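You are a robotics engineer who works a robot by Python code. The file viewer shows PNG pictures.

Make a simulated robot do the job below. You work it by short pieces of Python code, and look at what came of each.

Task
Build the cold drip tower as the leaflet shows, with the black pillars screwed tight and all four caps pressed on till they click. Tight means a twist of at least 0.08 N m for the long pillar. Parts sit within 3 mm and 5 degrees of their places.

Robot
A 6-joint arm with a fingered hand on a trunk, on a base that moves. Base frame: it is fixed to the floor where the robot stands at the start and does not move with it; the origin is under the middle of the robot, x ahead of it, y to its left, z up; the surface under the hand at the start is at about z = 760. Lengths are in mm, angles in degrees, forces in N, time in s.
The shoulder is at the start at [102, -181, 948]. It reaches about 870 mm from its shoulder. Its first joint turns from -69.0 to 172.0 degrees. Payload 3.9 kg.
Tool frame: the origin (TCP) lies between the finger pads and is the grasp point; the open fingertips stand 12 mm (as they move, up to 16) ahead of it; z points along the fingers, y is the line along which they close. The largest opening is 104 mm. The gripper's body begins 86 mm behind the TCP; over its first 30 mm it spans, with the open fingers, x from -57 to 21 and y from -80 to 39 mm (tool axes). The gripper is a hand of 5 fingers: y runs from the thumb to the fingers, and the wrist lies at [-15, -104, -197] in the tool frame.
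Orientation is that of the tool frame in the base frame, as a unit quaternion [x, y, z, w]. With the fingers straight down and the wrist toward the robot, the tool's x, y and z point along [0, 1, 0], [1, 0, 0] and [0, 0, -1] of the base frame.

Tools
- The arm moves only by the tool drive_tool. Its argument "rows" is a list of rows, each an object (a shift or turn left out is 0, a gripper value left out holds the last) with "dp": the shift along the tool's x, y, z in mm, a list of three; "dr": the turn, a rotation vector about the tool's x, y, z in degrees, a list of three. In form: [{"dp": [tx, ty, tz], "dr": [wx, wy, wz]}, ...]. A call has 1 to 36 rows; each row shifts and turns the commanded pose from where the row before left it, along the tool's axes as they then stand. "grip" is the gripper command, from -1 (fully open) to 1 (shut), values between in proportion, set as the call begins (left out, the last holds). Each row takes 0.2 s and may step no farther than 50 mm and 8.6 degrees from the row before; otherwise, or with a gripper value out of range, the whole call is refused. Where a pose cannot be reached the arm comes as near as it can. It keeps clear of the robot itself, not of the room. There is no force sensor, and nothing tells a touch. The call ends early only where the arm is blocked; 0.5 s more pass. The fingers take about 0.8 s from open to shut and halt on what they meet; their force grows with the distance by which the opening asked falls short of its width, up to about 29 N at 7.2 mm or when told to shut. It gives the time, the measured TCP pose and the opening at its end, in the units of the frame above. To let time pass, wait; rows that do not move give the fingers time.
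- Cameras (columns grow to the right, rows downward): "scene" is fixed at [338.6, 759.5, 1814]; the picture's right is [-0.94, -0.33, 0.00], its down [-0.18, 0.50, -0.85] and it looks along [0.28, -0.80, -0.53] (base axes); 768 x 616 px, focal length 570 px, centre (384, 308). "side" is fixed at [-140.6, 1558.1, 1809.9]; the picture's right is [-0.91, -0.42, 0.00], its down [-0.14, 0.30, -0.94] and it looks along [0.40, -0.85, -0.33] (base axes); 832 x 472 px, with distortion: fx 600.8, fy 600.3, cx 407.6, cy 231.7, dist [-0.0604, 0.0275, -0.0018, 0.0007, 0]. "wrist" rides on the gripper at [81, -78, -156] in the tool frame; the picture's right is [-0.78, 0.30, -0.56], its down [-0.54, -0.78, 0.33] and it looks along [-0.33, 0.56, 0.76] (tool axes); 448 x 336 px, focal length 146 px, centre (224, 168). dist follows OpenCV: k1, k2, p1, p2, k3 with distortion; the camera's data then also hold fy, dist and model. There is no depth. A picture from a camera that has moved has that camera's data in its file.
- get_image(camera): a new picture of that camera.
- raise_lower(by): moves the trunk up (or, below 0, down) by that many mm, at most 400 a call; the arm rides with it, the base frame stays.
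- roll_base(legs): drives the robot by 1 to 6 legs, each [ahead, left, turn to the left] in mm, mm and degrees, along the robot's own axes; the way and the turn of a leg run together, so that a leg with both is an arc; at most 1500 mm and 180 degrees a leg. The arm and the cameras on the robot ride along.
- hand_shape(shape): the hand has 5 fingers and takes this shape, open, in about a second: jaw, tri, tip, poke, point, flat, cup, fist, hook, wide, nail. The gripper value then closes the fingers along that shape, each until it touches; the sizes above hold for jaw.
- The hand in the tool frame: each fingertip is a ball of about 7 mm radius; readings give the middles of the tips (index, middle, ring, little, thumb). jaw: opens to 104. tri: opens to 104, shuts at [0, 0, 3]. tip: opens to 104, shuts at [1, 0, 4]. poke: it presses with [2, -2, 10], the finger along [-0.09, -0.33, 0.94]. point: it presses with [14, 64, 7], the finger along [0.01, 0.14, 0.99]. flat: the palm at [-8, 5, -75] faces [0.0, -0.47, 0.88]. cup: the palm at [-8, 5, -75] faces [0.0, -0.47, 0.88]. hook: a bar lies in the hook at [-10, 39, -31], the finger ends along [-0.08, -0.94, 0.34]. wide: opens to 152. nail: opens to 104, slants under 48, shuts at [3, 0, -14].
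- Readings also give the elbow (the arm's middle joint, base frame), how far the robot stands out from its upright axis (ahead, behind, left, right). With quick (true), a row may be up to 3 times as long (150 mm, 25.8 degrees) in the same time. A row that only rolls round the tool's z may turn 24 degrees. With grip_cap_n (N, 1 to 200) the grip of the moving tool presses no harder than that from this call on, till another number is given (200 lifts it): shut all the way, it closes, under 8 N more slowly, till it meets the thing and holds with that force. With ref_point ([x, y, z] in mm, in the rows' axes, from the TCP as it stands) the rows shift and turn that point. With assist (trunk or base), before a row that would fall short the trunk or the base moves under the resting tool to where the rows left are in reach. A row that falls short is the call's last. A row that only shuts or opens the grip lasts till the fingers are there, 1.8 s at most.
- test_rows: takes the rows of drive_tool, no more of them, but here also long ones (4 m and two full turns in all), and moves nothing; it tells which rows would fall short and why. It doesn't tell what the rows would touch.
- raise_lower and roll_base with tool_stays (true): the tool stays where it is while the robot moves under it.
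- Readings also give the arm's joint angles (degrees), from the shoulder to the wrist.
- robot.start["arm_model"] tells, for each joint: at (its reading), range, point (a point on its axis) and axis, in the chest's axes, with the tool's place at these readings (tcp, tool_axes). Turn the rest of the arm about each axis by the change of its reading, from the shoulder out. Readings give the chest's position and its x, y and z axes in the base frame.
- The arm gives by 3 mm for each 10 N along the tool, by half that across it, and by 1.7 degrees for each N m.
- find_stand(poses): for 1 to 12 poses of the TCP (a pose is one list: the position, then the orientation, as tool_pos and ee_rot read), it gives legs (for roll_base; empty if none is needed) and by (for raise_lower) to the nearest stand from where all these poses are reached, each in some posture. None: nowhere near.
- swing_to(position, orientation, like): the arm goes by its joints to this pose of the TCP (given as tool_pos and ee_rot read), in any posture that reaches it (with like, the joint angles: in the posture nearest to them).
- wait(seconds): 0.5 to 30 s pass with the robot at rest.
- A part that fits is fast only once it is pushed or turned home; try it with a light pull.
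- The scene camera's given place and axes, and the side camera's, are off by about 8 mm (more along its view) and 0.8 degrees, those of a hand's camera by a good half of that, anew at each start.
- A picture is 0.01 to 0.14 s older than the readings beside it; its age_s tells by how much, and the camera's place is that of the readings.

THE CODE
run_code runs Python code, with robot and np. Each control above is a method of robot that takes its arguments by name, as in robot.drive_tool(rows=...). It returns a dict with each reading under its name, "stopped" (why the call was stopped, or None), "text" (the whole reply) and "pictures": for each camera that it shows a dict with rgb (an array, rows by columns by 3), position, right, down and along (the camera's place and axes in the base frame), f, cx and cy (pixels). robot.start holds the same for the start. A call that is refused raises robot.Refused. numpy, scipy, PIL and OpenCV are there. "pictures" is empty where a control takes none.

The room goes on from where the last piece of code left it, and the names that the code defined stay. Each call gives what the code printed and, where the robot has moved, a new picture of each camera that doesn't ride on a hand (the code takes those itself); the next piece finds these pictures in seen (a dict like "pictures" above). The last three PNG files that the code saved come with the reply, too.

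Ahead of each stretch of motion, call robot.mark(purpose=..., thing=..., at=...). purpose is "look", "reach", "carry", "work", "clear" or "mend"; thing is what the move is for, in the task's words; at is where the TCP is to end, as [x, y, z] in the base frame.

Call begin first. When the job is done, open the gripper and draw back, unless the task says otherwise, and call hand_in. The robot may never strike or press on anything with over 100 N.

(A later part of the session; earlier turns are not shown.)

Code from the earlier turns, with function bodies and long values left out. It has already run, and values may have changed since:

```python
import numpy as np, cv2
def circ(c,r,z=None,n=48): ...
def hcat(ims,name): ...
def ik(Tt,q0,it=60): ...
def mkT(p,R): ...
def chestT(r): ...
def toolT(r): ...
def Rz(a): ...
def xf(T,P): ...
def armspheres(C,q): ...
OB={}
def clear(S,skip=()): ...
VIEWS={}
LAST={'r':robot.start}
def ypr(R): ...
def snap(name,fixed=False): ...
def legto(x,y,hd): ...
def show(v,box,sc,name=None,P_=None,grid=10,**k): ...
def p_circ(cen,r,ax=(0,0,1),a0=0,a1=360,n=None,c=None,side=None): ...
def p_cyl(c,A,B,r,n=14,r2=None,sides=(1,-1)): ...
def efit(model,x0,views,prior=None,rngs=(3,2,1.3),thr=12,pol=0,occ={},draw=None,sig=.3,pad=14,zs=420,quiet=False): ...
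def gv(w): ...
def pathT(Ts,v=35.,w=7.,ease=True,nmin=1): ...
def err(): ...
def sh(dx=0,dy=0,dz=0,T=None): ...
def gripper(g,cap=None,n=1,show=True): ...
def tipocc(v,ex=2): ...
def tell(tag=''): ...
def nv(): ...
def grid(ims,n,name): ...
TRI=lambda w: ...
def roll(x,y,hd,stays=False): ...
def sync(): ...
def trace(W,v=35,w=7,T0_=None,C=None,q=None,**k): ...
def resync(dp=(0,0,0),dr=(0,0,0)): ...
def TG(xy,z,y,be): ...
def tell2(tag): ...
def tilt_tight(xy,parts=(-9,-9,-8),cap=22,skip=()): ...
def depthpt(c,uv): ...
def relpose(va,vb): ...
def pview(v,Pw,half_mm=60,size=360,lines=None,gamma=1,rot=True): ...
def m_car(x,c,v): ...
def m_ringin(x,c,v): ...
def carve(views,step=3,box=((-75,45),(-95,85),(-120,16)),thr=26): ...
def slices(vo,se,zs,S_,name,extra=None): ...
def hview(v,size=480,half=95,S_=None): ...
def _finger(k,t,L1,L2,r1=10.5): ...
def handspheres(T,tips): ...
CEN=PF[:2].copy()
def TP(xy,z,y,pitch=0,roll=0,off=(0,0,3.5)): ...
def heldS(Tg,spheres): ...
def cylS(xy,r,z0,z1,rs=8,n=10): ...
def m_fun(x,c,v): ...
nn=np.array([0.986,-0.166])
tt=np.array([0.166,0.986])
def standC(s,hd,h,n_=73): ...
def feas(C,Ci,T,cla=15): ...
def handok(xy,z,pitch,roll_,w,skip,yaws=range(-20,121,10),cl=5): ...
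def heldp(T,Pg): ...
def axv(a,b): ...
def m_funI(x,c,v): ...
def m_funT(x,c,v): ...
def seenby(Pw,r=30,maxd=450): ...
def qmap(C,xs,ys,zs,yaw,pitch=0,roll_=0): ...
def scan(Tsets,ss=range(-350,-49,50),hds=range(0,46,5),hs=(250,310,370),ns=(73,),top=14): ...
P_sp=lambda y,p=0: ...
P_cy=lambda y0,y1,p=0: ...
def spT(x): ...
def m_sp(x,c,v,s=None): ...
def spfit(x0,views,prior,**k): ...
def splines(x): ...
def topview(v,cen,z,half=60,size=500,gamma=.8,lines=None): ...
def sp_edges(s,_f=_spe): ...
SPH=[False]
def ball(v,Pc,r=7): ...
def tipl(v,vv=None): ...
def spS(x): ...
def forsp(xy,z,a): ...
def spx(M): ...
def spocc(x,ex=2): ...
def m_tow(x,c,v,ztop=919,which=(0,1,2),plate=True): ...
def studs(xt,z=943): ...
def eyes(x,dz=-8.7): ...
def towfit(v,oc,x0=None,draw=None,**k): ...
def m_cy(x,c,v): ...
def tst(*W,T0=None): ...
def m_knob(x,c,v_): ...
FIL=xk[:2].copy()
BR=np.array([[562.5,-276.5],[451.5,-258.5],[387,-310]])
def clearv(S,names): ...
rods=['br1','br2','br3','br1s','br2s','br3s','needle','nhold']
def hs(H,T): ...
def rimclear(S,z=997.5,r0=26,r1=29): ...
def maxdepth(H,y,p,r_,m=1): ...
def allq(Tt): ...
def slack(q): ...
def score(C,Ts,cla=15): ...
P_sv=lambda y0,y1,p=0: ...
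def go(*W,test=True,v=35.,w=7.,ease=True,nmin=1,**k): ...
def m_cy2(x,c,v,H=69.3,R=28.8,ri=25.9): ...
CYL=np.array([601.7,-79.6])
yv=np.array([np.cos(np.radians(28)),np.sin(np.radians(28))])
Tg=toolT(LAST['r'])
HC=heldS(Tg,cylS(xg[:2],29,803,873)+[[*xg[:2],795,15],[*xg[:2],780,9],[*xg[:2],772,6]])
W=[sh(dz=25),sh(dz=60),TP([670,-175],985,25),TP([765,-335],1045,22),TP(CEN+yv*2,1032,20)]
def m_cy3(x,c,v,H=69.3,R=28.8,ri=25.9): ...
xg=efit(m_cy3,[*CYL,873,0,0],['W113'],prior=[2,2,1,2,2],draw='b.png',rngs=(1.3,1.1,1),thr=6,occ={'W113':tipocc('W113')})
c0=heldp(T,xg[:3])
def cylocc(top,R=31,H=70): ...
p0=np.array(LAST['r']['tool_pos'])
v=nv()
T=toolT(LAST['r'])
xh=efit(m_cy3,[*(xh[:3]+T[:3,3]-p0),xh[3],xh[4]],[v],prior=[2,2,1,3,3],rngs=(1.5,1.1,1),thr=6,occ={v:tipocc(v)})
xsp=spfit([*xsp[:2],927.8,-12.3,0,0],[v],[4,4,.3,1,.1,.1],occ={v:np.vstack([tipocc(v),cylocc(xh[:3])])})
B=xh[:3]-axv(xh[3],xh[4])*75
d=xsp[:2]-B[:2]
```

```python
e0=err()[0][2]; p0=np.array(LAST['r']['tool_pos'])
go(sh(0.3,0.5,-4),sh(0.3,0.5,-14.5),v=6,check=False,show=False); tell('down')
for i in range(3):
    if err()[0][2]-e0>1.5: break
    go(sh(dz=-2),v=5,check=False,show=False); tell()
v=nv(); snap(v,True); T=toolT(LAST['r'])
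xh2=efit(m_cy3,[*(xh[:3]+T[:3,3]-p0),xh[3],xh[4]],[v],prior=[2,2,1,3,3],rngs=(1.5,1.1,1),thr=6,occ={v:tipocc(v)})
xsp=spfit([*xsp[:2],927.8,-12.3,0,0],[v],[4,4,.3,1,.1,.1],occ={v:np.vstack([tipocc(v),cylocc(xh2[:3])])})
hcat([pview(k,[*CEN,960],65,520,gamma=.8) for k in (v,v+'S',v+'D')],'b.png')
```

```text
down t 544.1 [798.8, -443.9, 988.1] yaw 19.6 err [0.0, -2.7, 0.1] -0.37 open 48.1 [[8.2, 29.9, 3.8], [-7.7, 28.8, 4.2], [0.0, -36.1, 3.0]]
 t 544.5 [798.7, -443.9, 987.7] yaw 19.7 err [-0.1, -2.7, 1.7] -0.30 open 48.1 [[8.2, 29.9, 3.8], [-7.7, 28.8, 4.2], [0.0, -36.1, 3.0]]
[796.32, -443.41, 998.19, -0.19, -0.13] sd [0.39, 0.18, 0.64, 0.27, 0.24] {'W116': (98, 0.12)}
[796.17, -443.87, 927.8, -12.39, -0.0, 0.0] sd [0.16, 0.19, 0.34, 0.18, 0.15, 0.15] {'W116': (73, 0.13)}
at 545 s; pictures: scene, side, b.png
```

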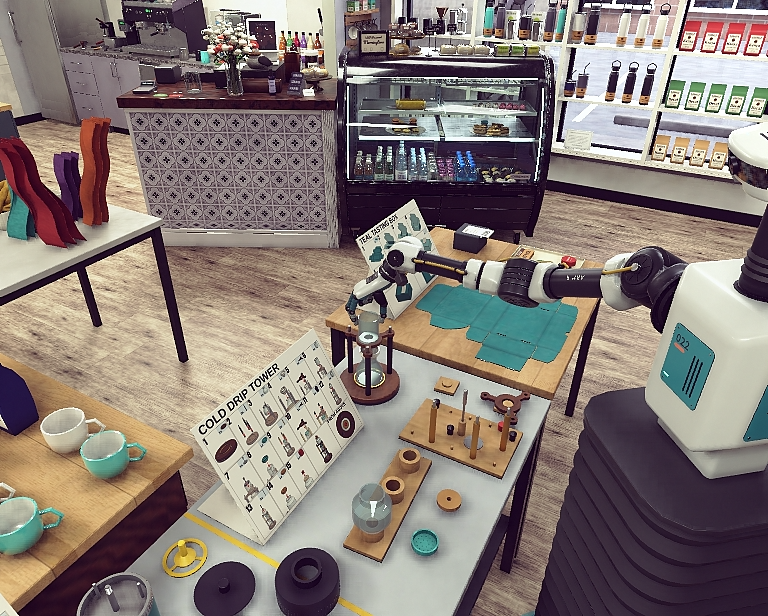

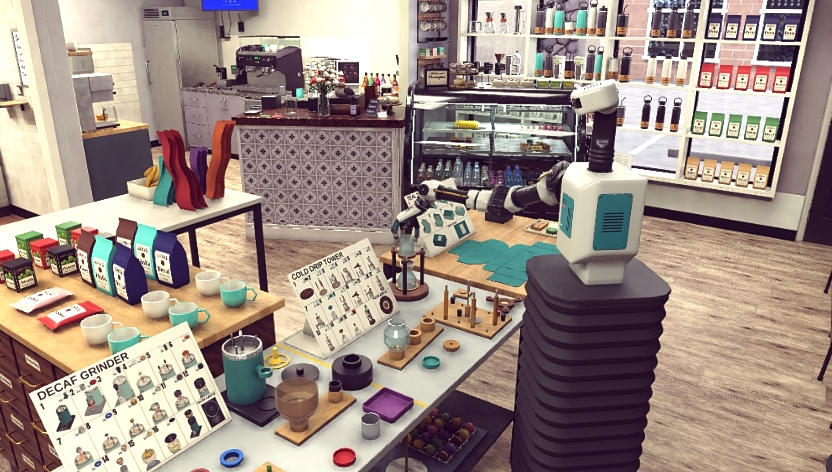

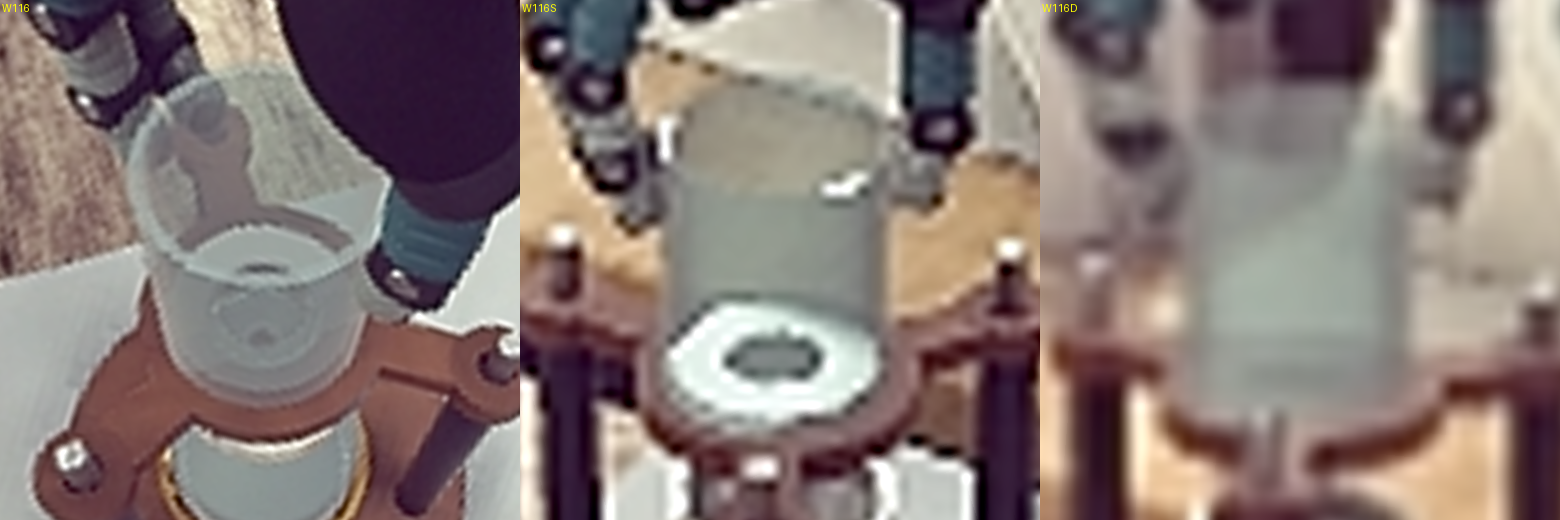

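```python
TIPS=lambda w:[[2,w/2+7,4],[-12,-6,-53],[-25,-7,-56],[-36,-8,-62],[0,-w/2-7.5,3]]
Ht=handspheres(np.eye(4),TIPS(26))
for y in range(-135,-94,5): print(y,[ (round(float(min(clearv(hs(Ht,TP(FIL,820+dz,y,p,r_)),rods) for dz in (0,25,50))[0]),1)) for p,r_ in ((0,0),(5,0),(-5,0),(0,-5),(0,5))])
o=[]
for k,(kd,c) in VIEWS.items():
    if kd=='W' and 'tips' in c and k+'S' in VIEWS:
        w=(c['tips'][0,1]+c['tips'][1,1])/2-c['tips'][4,1]-14; y=ypr(c['T'][:3,:3])
        if w<26: o.append((k,int(w),y.round().astype(int).tolist(),int(c['T'][2,3])))
print(o)
```

```text
-135 [4.9, -0.8, 8.1, 7.4, 3.4]
-130 [7.1, 1.3, 8.8, 8.0, 6.5]
-125 [9.5, 3.0, 8.1, 7.6, 8.2]
-120 [9.9, 5.3, 6.1, 7.3, 6.5]
-115 [8.2, 8.0, 5.1, 7.2, 3.9]
-110 [6.0, 5.0, 5.3, 6.5, 1.3]
-105 [3.1, 1.8, 4.9, 5.7, -1.2]
-100 [0.3, -1.4, 2.7, 4.2, -3.4]
-95 [-2.3, -4.4, 0.6, 1.3, -5.5]
[('W6', 8, [45, 0, 0], 882), ('W7', 7, [30, 0, 0], 930), ('W8', 7, [30, 0, 0], 930), ('W9', 7, [36, 2, 0], 911), ('W10', 4, [36, 2, 0], 899), ('W11', 3, [-49, 2, -1], 898), ('W14', 25, [-50, 0, 0], 898), ('W16', 24, [-50, 0, 0], 895), ('W17', 25, [-55, 0, 0], 893), ('W18', 24, [-55, 0, 0], 894), ('W19', 25, [-55, 0, 0], 892), ('W20', 25, [-55, 0, 0], 893), ('W21', 24, [-55, 0, 0], 892), ('W22', 25, [-55, 0, 0], 892), ('W23', 24, [-55, 0, 0], 891), ('W25', 25, [-55, 0, 0], 891), ('W26', 25, [-55, 0, 0], 890), ('W27', 25, [-55, 0, 0], 890), ('W28', 25, [-55, 0, 0], 890), ('W29', 25, [-55, 0, 0], 892), ('W30', 25, [-55, 0, 0], 891), ('W34', 7, [66, 0, 0], 916), ('W35', 7, [66, 1, -1], 909), ('W36', 7, [66, 1, -1], 900), ('W37', 25, [-90, 0, 0], 899), ('W38', 24, [-92, 0, 0], 898), ('W40', 24, [-92, 0, 0], 899), ('W41', 25, [-95, 0, 0], 899), ('W42', 24, [-95, 0, 0], 899), ('W43', 24, [-96, 0, 0], 899), ('W44', 25, [-96, 0, 0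], 898), ('W45', 25, [-95, 0, 0], 899), ('W46', 25, [-40, 0, 0], 900), ('W49', 5, [70, 0, 0], 916), ('W50', 5, [70, 2, 0], 910), ('W51', 5, [70, 2, 0], 901), ('W53', 25, [-77, 0, 0], 897), ('W54', 25, [-77, 0, 0], 899), ('W55', 25, [-77, 0, 0], 898), ('W56', 25, [-77, 0, 0], 898), ('W57', 25, [-77, 0, 0], 899), ('W58', 25, [-77, 0, 0], 900), ('W59', 25, [-77, 0, 0], 898), ('W60', 24, [-77, 0, 0], 897), ('W61', 24, [-77, 0, 0], 897), ('W62', 24, [23, 0, 1], 900)]
at 545 s; pictures: none, as the robot has not moved
```

```python
def toolgrid(T):
    L=[]
    for z in range(-40,21,10): L.append((xf(T,[[0,-50,z],[0,60,z]]),(255,255,0) if z==0 else (0,160,255)))
    for y in (-26,0,26): L.append((xf(T,[[0,y,-45],[0,y,20]]),(255,0,0)))
    return L
ims=[]
for k in ('W9S','W9D','W7S','W7D','W62S','W62D'):
    if k in VIEWS:
        T=VIEWS[k[:-1]][1]['T']; ims.append(pview(k,xf(T,[0,5,-20]),60,500,toolgrid(T),gamma=.7))
grid(ims,3,'a.png')
```

```text
at 545 s; pictures: a.png
```

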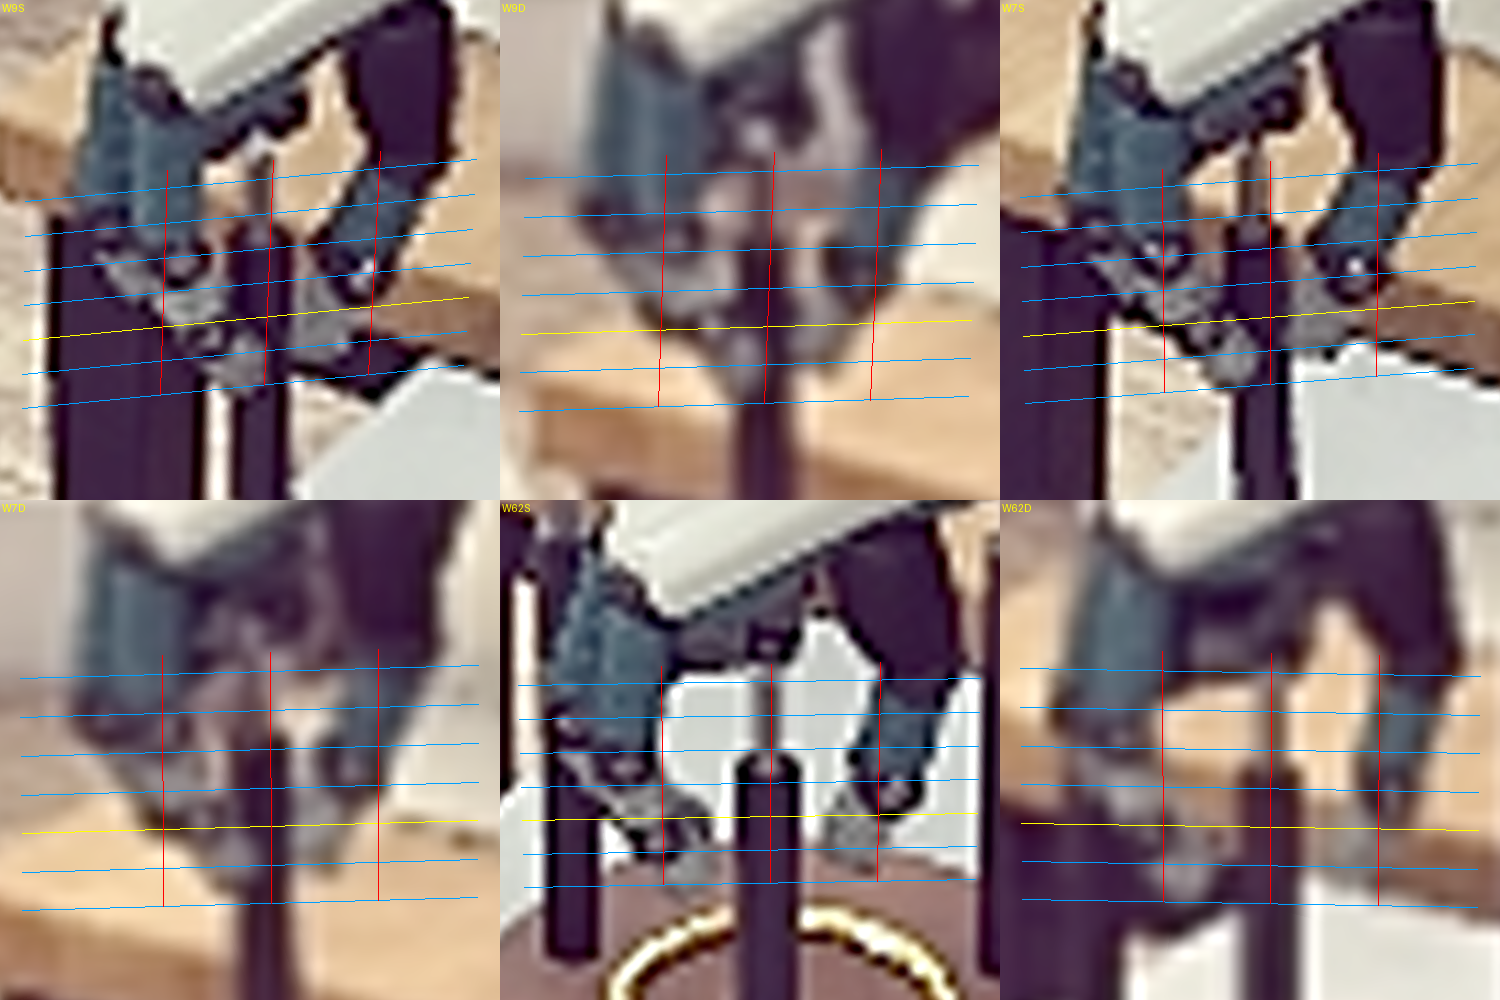

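```python
OB['cylT']=(*CEN,29,998)
b0=LAST['r']['robot x, y, heading']; Tb0=mkT([b0[0],b0[1],0],Rz(b0[2])); Tup=sh(dz=40)
def pathscore(C,Ts,q):
    Ci=np.linalg.inv(C); w=1e9; cl=1e9; Q=[]
    for T in Ts:
        q,ok=ik(Ci@T,q,25)
        if not ok: return -99,0,Q
        w=min(w,slack(q)); cl=min(cl,clear(armspheres(C,q))[0]); Q.append(q)
    return w,cl,Q
qn,_=ik(np.linalg.inv(chestT(LAST['r']))@Tup,np.array(LAST['r']['joint angles'])); print(qn.round())
out=[]
for n_ in (60,30):
  for s in range(175,351,25):
    for hd in range(-20,11,5):
        p=n_*nn+s*tt; Tb=mkT([*p,0],Rz(hd))@np.linalg.inv(Tb0); C=Tb@chestT(LAST['r']); T1=Tb@Tup
        Ts=pathT([T1,TP(FIL+[0,-10],965,-100),TP(FIL,925,-119),TP(FIL,820,-119)],45,12)
        w,cl,Q=pathscore(C,Ts,qn); out.append((round(w),int(cl),n_,s,hd,T1[:3,3].round().tolist(),Q[-1].round().tolist() if Q else None))
out.sort(key=lambda o:-o[0])
for s in range(175,351,25):
    for o in [o for o in out if o[3]==s][:2]: print(o)
```

```text
[ 32.  58.   0.  52.  61. -64. -24.]
(9, 82, 30, 175, -10, [377.0, -599.0, 1026.0], [32.0, 6.0, 0.0, 45.0, -31.0, -88.0, 110.0])
(7, 82, 60, 175, -10, [407.0, -604.0, 1026.0], [24.0, 6.0, 0.0, 56.0, -30.0, -92.0, 108.0])
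(11, 82, 30, 200, -10, [381.0, -574.0, 1026.0], [33.0, 8.0, 0.0, 42.0, -29.0, -86.0, 109.0])
(8, 83, 60, 200, -10, [411.0, -579.0, 1026.0], [25.0, 9.0, 0.0, 55.0, -28.0, -90.0, 107.0])
(13, 82, 30, 225, -10, [385.0, -550.0, 1026.0], [34.0, 11.0, 0.0, 39.0, -28.0, -83.0, 108.0])
(10, 82, 60, 225, -15, [347.0, -580.0, 1026.0], [32.0, 7.0, 0.0, 45.0, -31.0, -85.0, 105.0])
(12, 83, 60, 250, -15, [351.0, -555.0, 1026.0], [33.0, 9.0, 0.0, 41.0, -29.0, -82.0, 105.0])
(12, 83, 30, 250, -10, [389.0, -525.0, 1026.0], [36.0, 13.0, 0.0, 35.0, -26.0, -80.0, 107.0])
(13, 83, 60, 275, -15, [355.0, -530.0, 1026.0], [36.0, 11.0, 0.0, 36.0, -28.0, -79.0, 104.0])
(13, 83, 60, 275, -10, [423.0, -505.0, 1026.0], [29.0, 16.0, 0.0, 45.0, -23.0, -83.0, 104.0])
(16, 83, 60, 300, -10, [427.0, -481.0, 1026.0], [32.0, 18.0, 0.0, 40.0, -22.0, -80.0, 104.0])
(12, 82, 60, 300, -5, [493.0, -450.0, 1026.0], [25.0, 24.0, 0.0, 48.0, -15.0, -83.0, 105.0])
(14, 83, 60, 325, -5, [497.0, -426.0, 1026.0], [27.0, 25.0, 0.0, 42.0, -14.0, -80.0, 104.0])
(10, 82, 60, 325, -10, [431.0, -456.0, 1026.0], [35.0, 20.0, 0.0, 33.0, -21.0, -75.0, 103.0])
(12, 82, 60, 350, -5, [501.0, -401.0, 1026.0], [31.0, 27.0, 0.0, 34.0, -14.0, -75.0, 103.0])
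(0, 83, 30, 350, 0, [534.0, -360.0, 1026.0], [36.0, 30.0, 0.0, 23.0, -13.0, -70.0, 104.0])
at 545 s; pictures: none, as the robot has not moved
```

```python
robot.mark(purpose='clear',thing='glass chamber',at=[798,-444,1030])
go(sh(dz=1.8),grip=gv(70),nmin=2,check=False,show=False); tell('open')
go(sh(dz=42),v=25,skip=('cylT',),show=False); tell('up')
v=nv(); snap(v,True)
xch=efit(m_cy3,xh2,[v],prior=[2,2,1,3,3],rngs=(1.5,1.1,1),thr=6,occ={v:tipocc(v)},draw='a.png')
xsp=spfit(xsp,[v],[4,4,.3,1,.1,.1],occ={v:np.vstack([tipocc(v),cylocc(xch[:3])])})
def ride(x,y,hd,held=None,n=14):
    r=LAST['r']; b=r['robot x, y, heading']; leg=legto(x,y,hd); Tb0=mkT([b[0],b[1],0],Rz(b[2])); q=np.array(r['joint angles']); best=(1e9,None); nmax=-1e9
    for t in np.linspace(0,1,n):
        th=leg[2]*t; d=Rz(th/2)[:2,:2]@np.array(leg[:2])*t*np.sinc(np.radians(th)/2/np.pi)
        Tb=Tb0@mkT([*d,0],Rz(th)); M=Tb@np.linalg.inv(Tb0); T=M@toolT(r); nmax=max(nmax,Tb[:2,3]@nn)
        best=min(best,clear(armspheres(M@chestT(r),q)),clear(handspheres(T,r['fingertips'])))
        if held is not None: best=min(best,clear(hs(held,T)))
    print('ride: clear',best,'n max %.0f'%nmax,'hand ends',T[:3,3].round(),ypr(T[:3,:3]).round()); return best[0]
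p=60*nn+295*tt; ride(p[0],p[1],-10)
```

```text
open t 546.1 [798.5, -443.5, 987.8] yaw 19.8 err [-0.3, -2.3, 0.0] -0.21 open 71.0 [[8.7, 41.6, 3.7], [-8.8, 41.8, 5.1], [0.2, -43.1, 3.4]]
up t 547.1 [798.0, -441.9, 1029.8] yaw 19.6 err [-0.8, -0.7, 0.0] -0.37 open 71.0 [[8.7, 41.6, 3.7], [-8.8, 41.8, 5.1], [0.2, -43.1, 3.4]]
[796.38, -441.86, 997.68, 0.19, -0.09] sd [0.28, 0.21, 0.58, 0.26, 0.25] {'W117': (132, 0.13)}
[796.05, -442.28, 927.54, -12.31, -0.02, 0.0] sd [0.2, 0.25, 0.53, 0.21, 0.15, 0.15] {'W117': (82, 0.19)}
ride: clear (np.float64(19.46734151855162), 'cylT') n max 70 hand ends [ 425. -486. 1030.] [-21.  -0.  -0.]
at 547 s; pictures: scene, side, a.png
```

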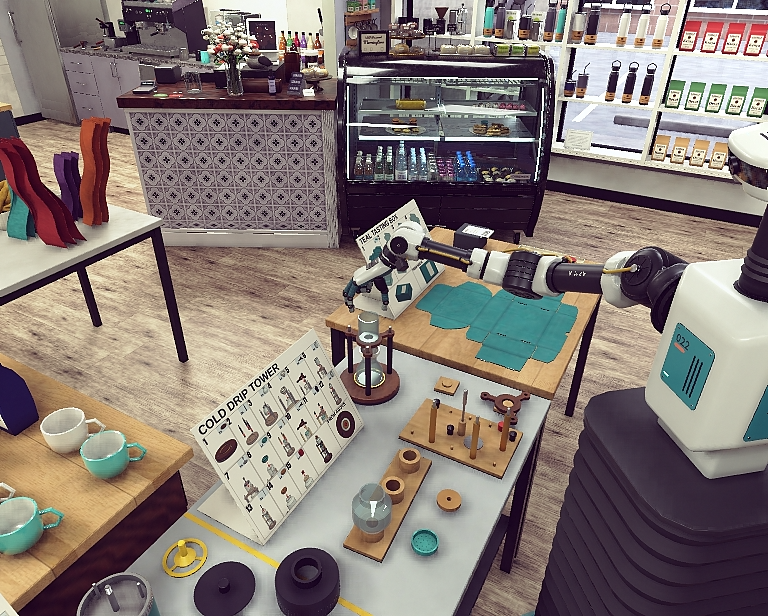

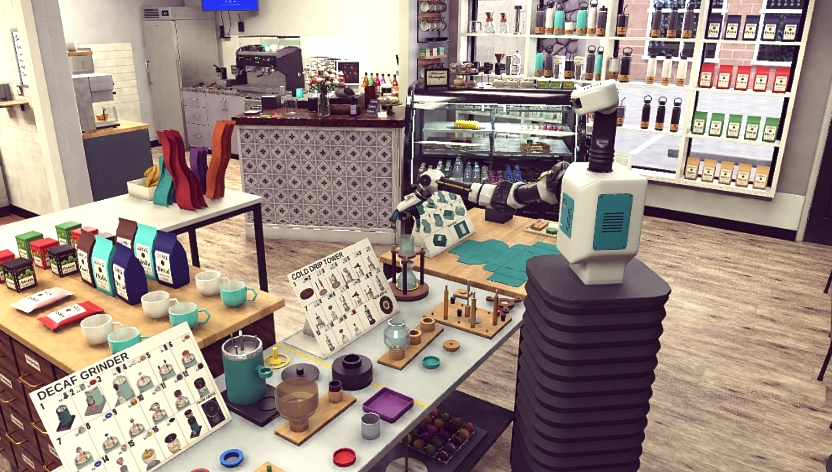

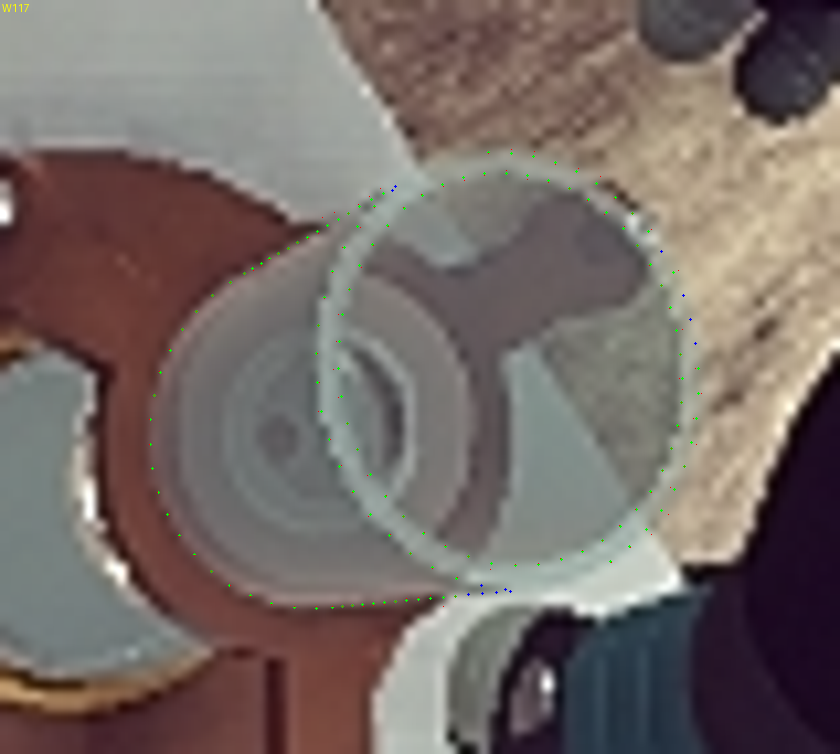

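```python
robot.mark(purpose='reach',thing='filter',at=[461,-305,823])
roll(p[0],p[1],-10); sync()
v=nv(); snap(v,True); vsp2=v
W=[TP(FIL+[-8,-45],975,-85),TP(FIL,937,-120)]
trace(W,tips=TRI(24)); trace(W+[TP(FIL,820,-120)],tips=TRI(24),skip=('filter',))
show(v,(0,0,448,336),2.5,'a.png',grid=0)
```

```text
rolled t 549.8 [108.9, 279.9, -9.9] [423.3, -484.5, 1030.0] err [-5.3  1.7  0.2] [-0.1  0.3 -0.7] 
sim: n 16 ik True margin 13 elbow 61 arm 180 br2s hand 30 needle  qend [29.0, 22.0, 0.0, 66.0, -18.0, -102.0, 95.0]
   [(60, 60, -61), (60, 76, -58), (56, 83, -65), (48, 86, -75), (39, 85, -84), (32, 81, -91), (26, 75, -96), (22, 67, -101)]
sim: n 19 ik True margin 13 elbow 40 arm 83 br2s hand 10 br3  qend [32.0, 18.0, 0.0, 40.0, -22.0, -81.0, 104.0]
   [(60, 60, -61), (60, 76, -59), (55, 83, -66), (47, 86, -76), (38, 84, -85), (31, 80, -92), (26, 74, -98), (21, 65, -101), (19, 53, -90), (17, 40, -80)]
at 550 s; pictures: scene, side, a.png
```

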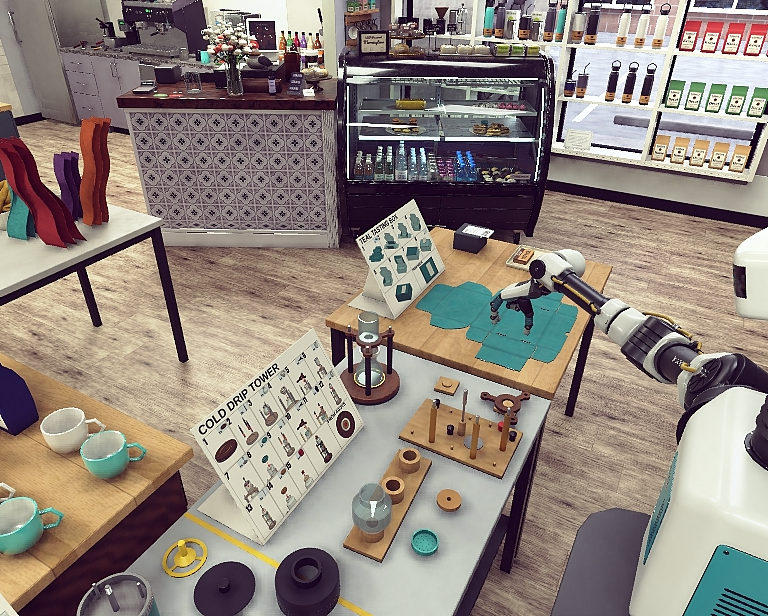

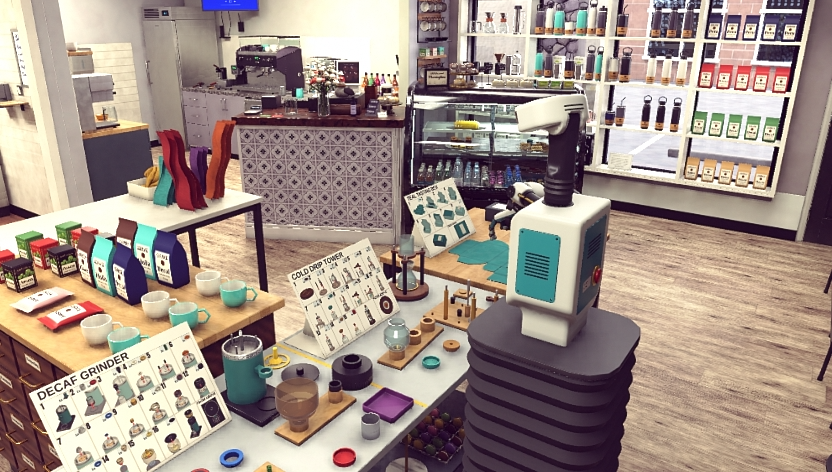

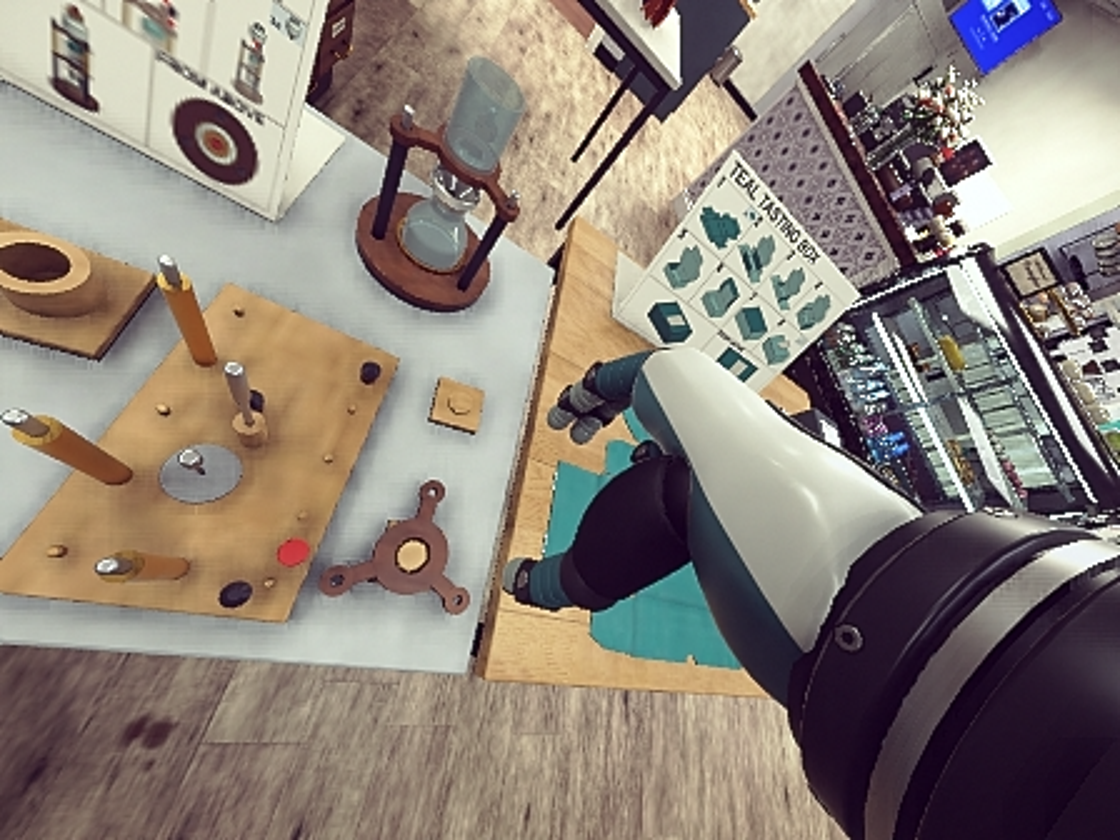

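```python
go(*W,grip=gv(24),cap=6,tips=TRI(24),v=35,w=8)
v=nv(); snap(v,True); tell()
def m_rodv(xy,r,z0,z1): return lambda x,c,v_:[p_cyl(c,[x[0],x[1],z0],[x[0]+x[2],x[1]+x[3],z1],r,20)]
xd=efit(lambda x,c,v_:[p_circ(x[:3],24,n=36)],[*FIL,772],[v,vsp2],prior=[4,4,3],draw='b.png',occ={v:tipocc(v)})
L=[circ([*p,880],7.5) for p in BR]+[circ([*p,904],4) for p in BR]+[circ([*p,768],7.5) for p in BR]+[circ([496.9,-328.3,915.6],5),circ([*FIL,823],6),circ([*FIL,772],24)]
hcat([pview(v,[*FIL,830],110,780,L,gamma=.8),pview(v+'S',[*FIL,860],110,780,L,gamma=.8)],'a.png')
```

```text
sim: n 14 ik True margin 13 elbow 61 arm 180 br2s hand 30 needle  qend [29.0, 22.0, 0.0, 66.0, -18.0, -102.0, 95.0]
t 553.5 pos [461.8, -304.9, 938.8] ypr [-119.7, 0.1, -0.3] err [0.8, -0.1, -1.7] [0.1, 0.3, 0.3] open 26.4
 t 553.5 [461.8, -304.9, 938.8] yaw -119.7 err [0.8, -0.1, -1.7] 0.34 open 26.4 [[9.0, 18.8, 3.7], [-8.3, 19.1, 3.7], [-0.1, -20.6, 3.1]]
[459.84, -304.27, 774.41] sd [0.26, 0.25, 0.91] {'W119': (35, 0.2), 'W118': (36, 0.2)}
at 554 s; pictures: scene, side, b.png, a.png
```

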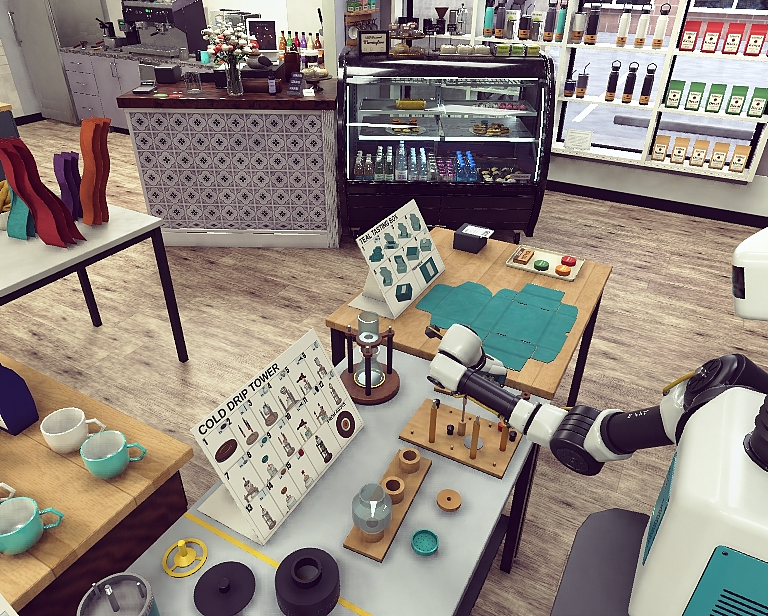

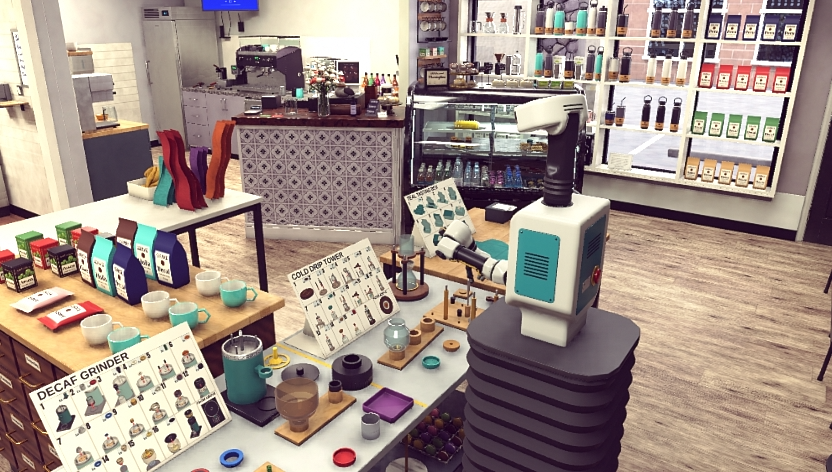

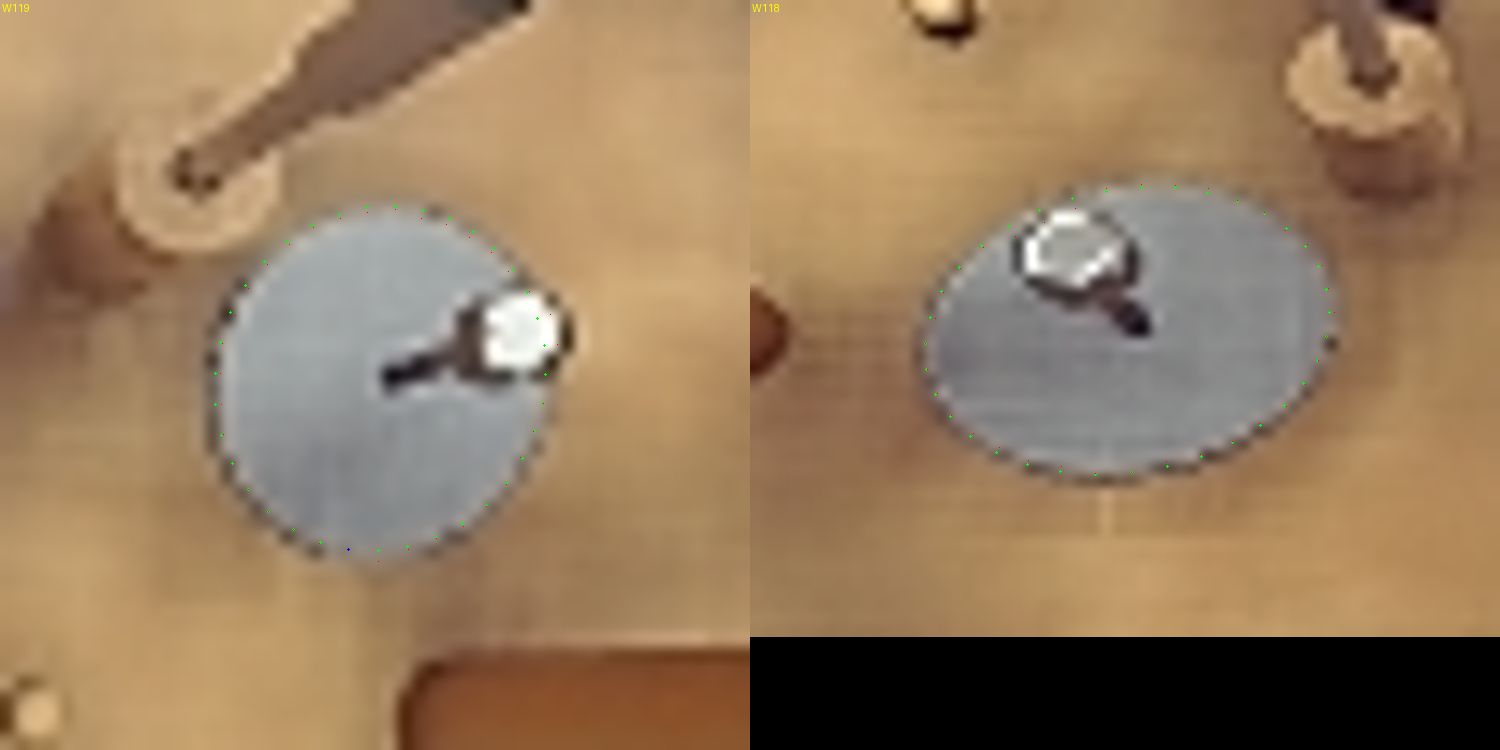

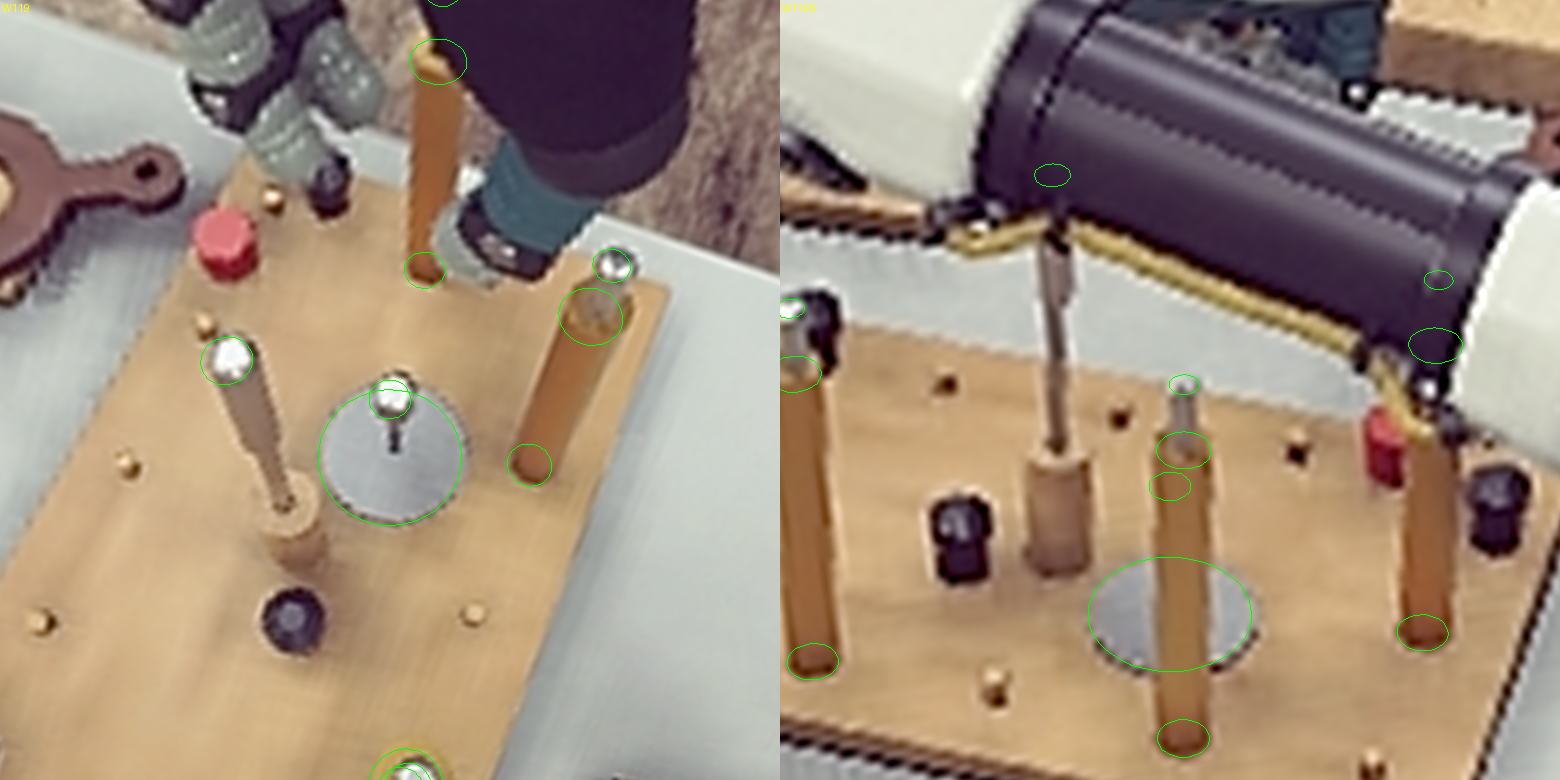

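```python
FIL=np.array([460.0,-304.4])
for k in ('br1','br2','br3','br1s','br2s','br3s','needle','nhold'): o=OB[k]; OB[k]=(o[0]-0.8,o[1]+0.6,o[2],o[3])
resync((0.5,0,-1),(0,0.2,0.3))
go(TP(FIL,843,-120),v=22,skip=('filter',))
v2=nv(); snap(v2,True); tell()
def m_knob2(x,c,v_): return [p_circ(x[:3]-[0,0,1],x[3],c=c,side='far',a1=100,n=14),p_circ([x[0],x[1],x[2]-x[4]],x[3],c=c,side='near',a1=70,n=8)]
xk=efit(m_knob2,[*FIL,824,6,14],[vsp2,v,v2],prior=[1,1,5,.5,4],draw='b.png',rngs=(1.6,1.2,1),pol=1)
xd=efit(lambda x,c,v_:[p_circ(x[:3],24,n=36)],[*FIL,774],[v2],prior=[4,4,1],occ={v2:tipocc(v2)})
hcat([pview(v2,[*FIL,830],90,780,gamma=.8),pview(v2+'S',[*FIL,860],110,780,gamma=.8)],'a.png')
```

```text
sim: n 6 ik True margin 15 elbow 48 arm 101 br2s hand 12 br3  qend [30.0, 19.0, 0.0, 48.0, -20.0, -86.0, 102.0]
t 555.1 pos [459.7, -304.1, 846.6] ypr [-120.3, -0.2, 0.3] err [-0.3, 0.3, 0.1] [0.0, -0.4, -0.3] open 26.4
 t 555.1 [459.7, -304.1, 846.6] yaw -120.3 err [-0.3, 0.3, 0.1] -0.27 open 26.4 [[9.0, 18.8, 3.7], [-8.3, 19.1, 3.7], [-0.1, -20.6, 3.1]]
[457.98, -303.25, 824.09, 6.14, 11.32] sd [0.39, 0.25, 1.13, 0.33, 1.79] {'W118': (12, 0.5), 'W119': (22, 0.23), 'W120': (21, 0.17)}
[459.79, -302.31, 773.92] sd [0.67, 0.38, 1.32] {'W120': (30, 0.22)}
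at 555 s; pictures: scene, side, b.png, a.png
```

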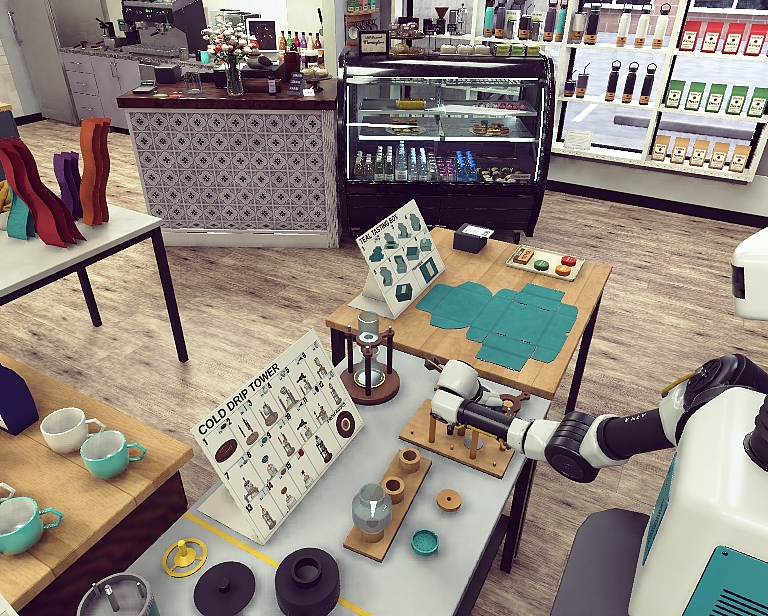

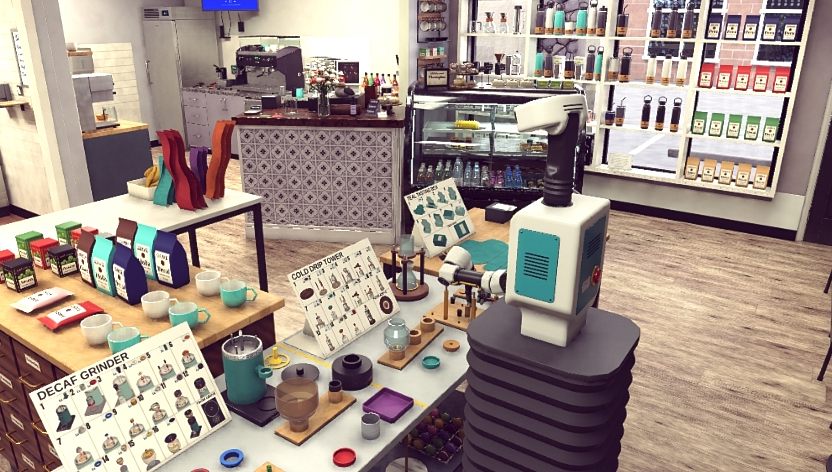

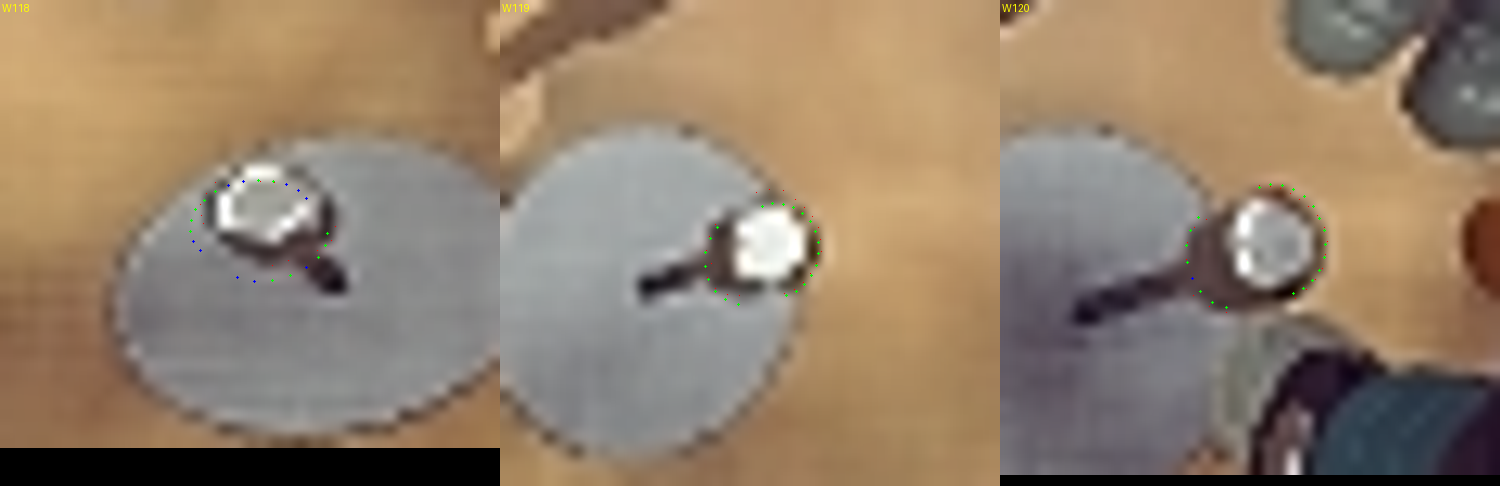

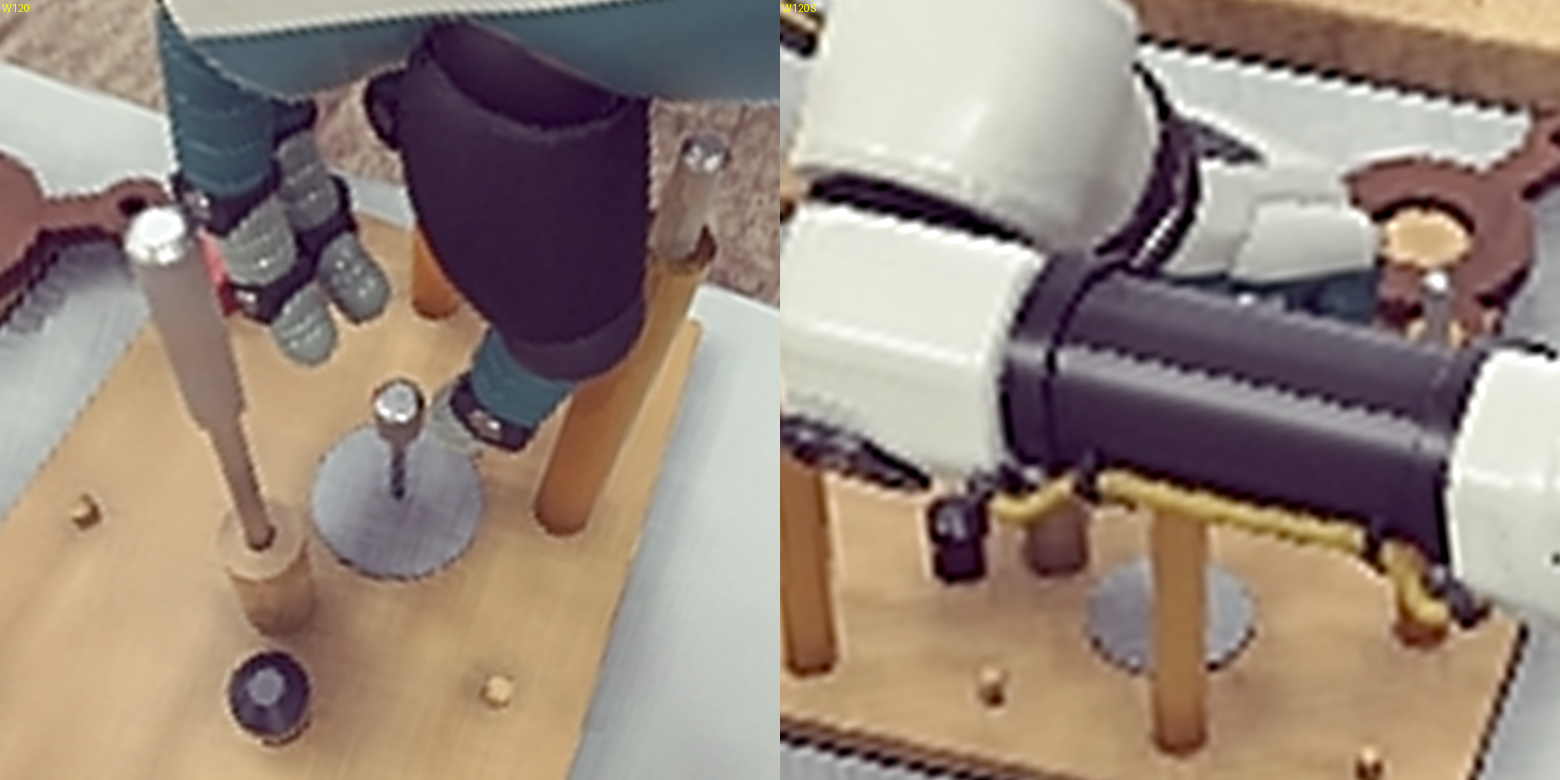

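```python
FIL=np.array([459.0,-302.9])
for k in ('br1','br2','br3','br1s','br2s','br3s','needle','nhold'): o=OB[k]; OB[k]=(o[0]-0.5,o[1]+1.2,o[2],o[3])
go(TP(FIL,820.7,-120),v=12,skip=('filter',)); 
gripper(1,cap=7,show=False); tell('grip')
v=nv(); snap(v,True); Tg=toolT(LAST['r'])
xd=efit(lambda x,c,v_:[p_circ(x[:3],24,n=36)],[*FIL,773],[v],prior=[4,4,1],occ={v:tipocc(v)})
hcat([pview(v,[*FIL,810],50,780,gamma=.8),pview(v,[*FIL,850],100,780,gamma=.8)],'a.png')
```

```text
sim: n 4 ik True margin 30 elbow 42 arm 85 br2s hand 9 br3  qend [31.0, 18.0, 0.0, 42.0, -21.0, -81.0, 104.0]
t 556.2 pos [458.5, -302.7, 824.7] ypr [-120.3, -0.2, 0.3] err [-0.5, 0.2, 0.5] [0.0, -0.4, -0.3] open 26.4
grip t 558.0 [458.6, -302.6, 824.9] yaw -120.3 err [-0.4, 0.3, 0.7] -0.27 open 2.9 [[8.6, 7.1, 4.5], [-8.8, 6.3, 4.6], [0.2, -12.3, 2.7]]
[459.46, -302.21, 773.18] sd [0.59, 0.38, 1.41] {'W121': (19, 0.09)}
at 558 s; pictures: scene, side, a.png
```

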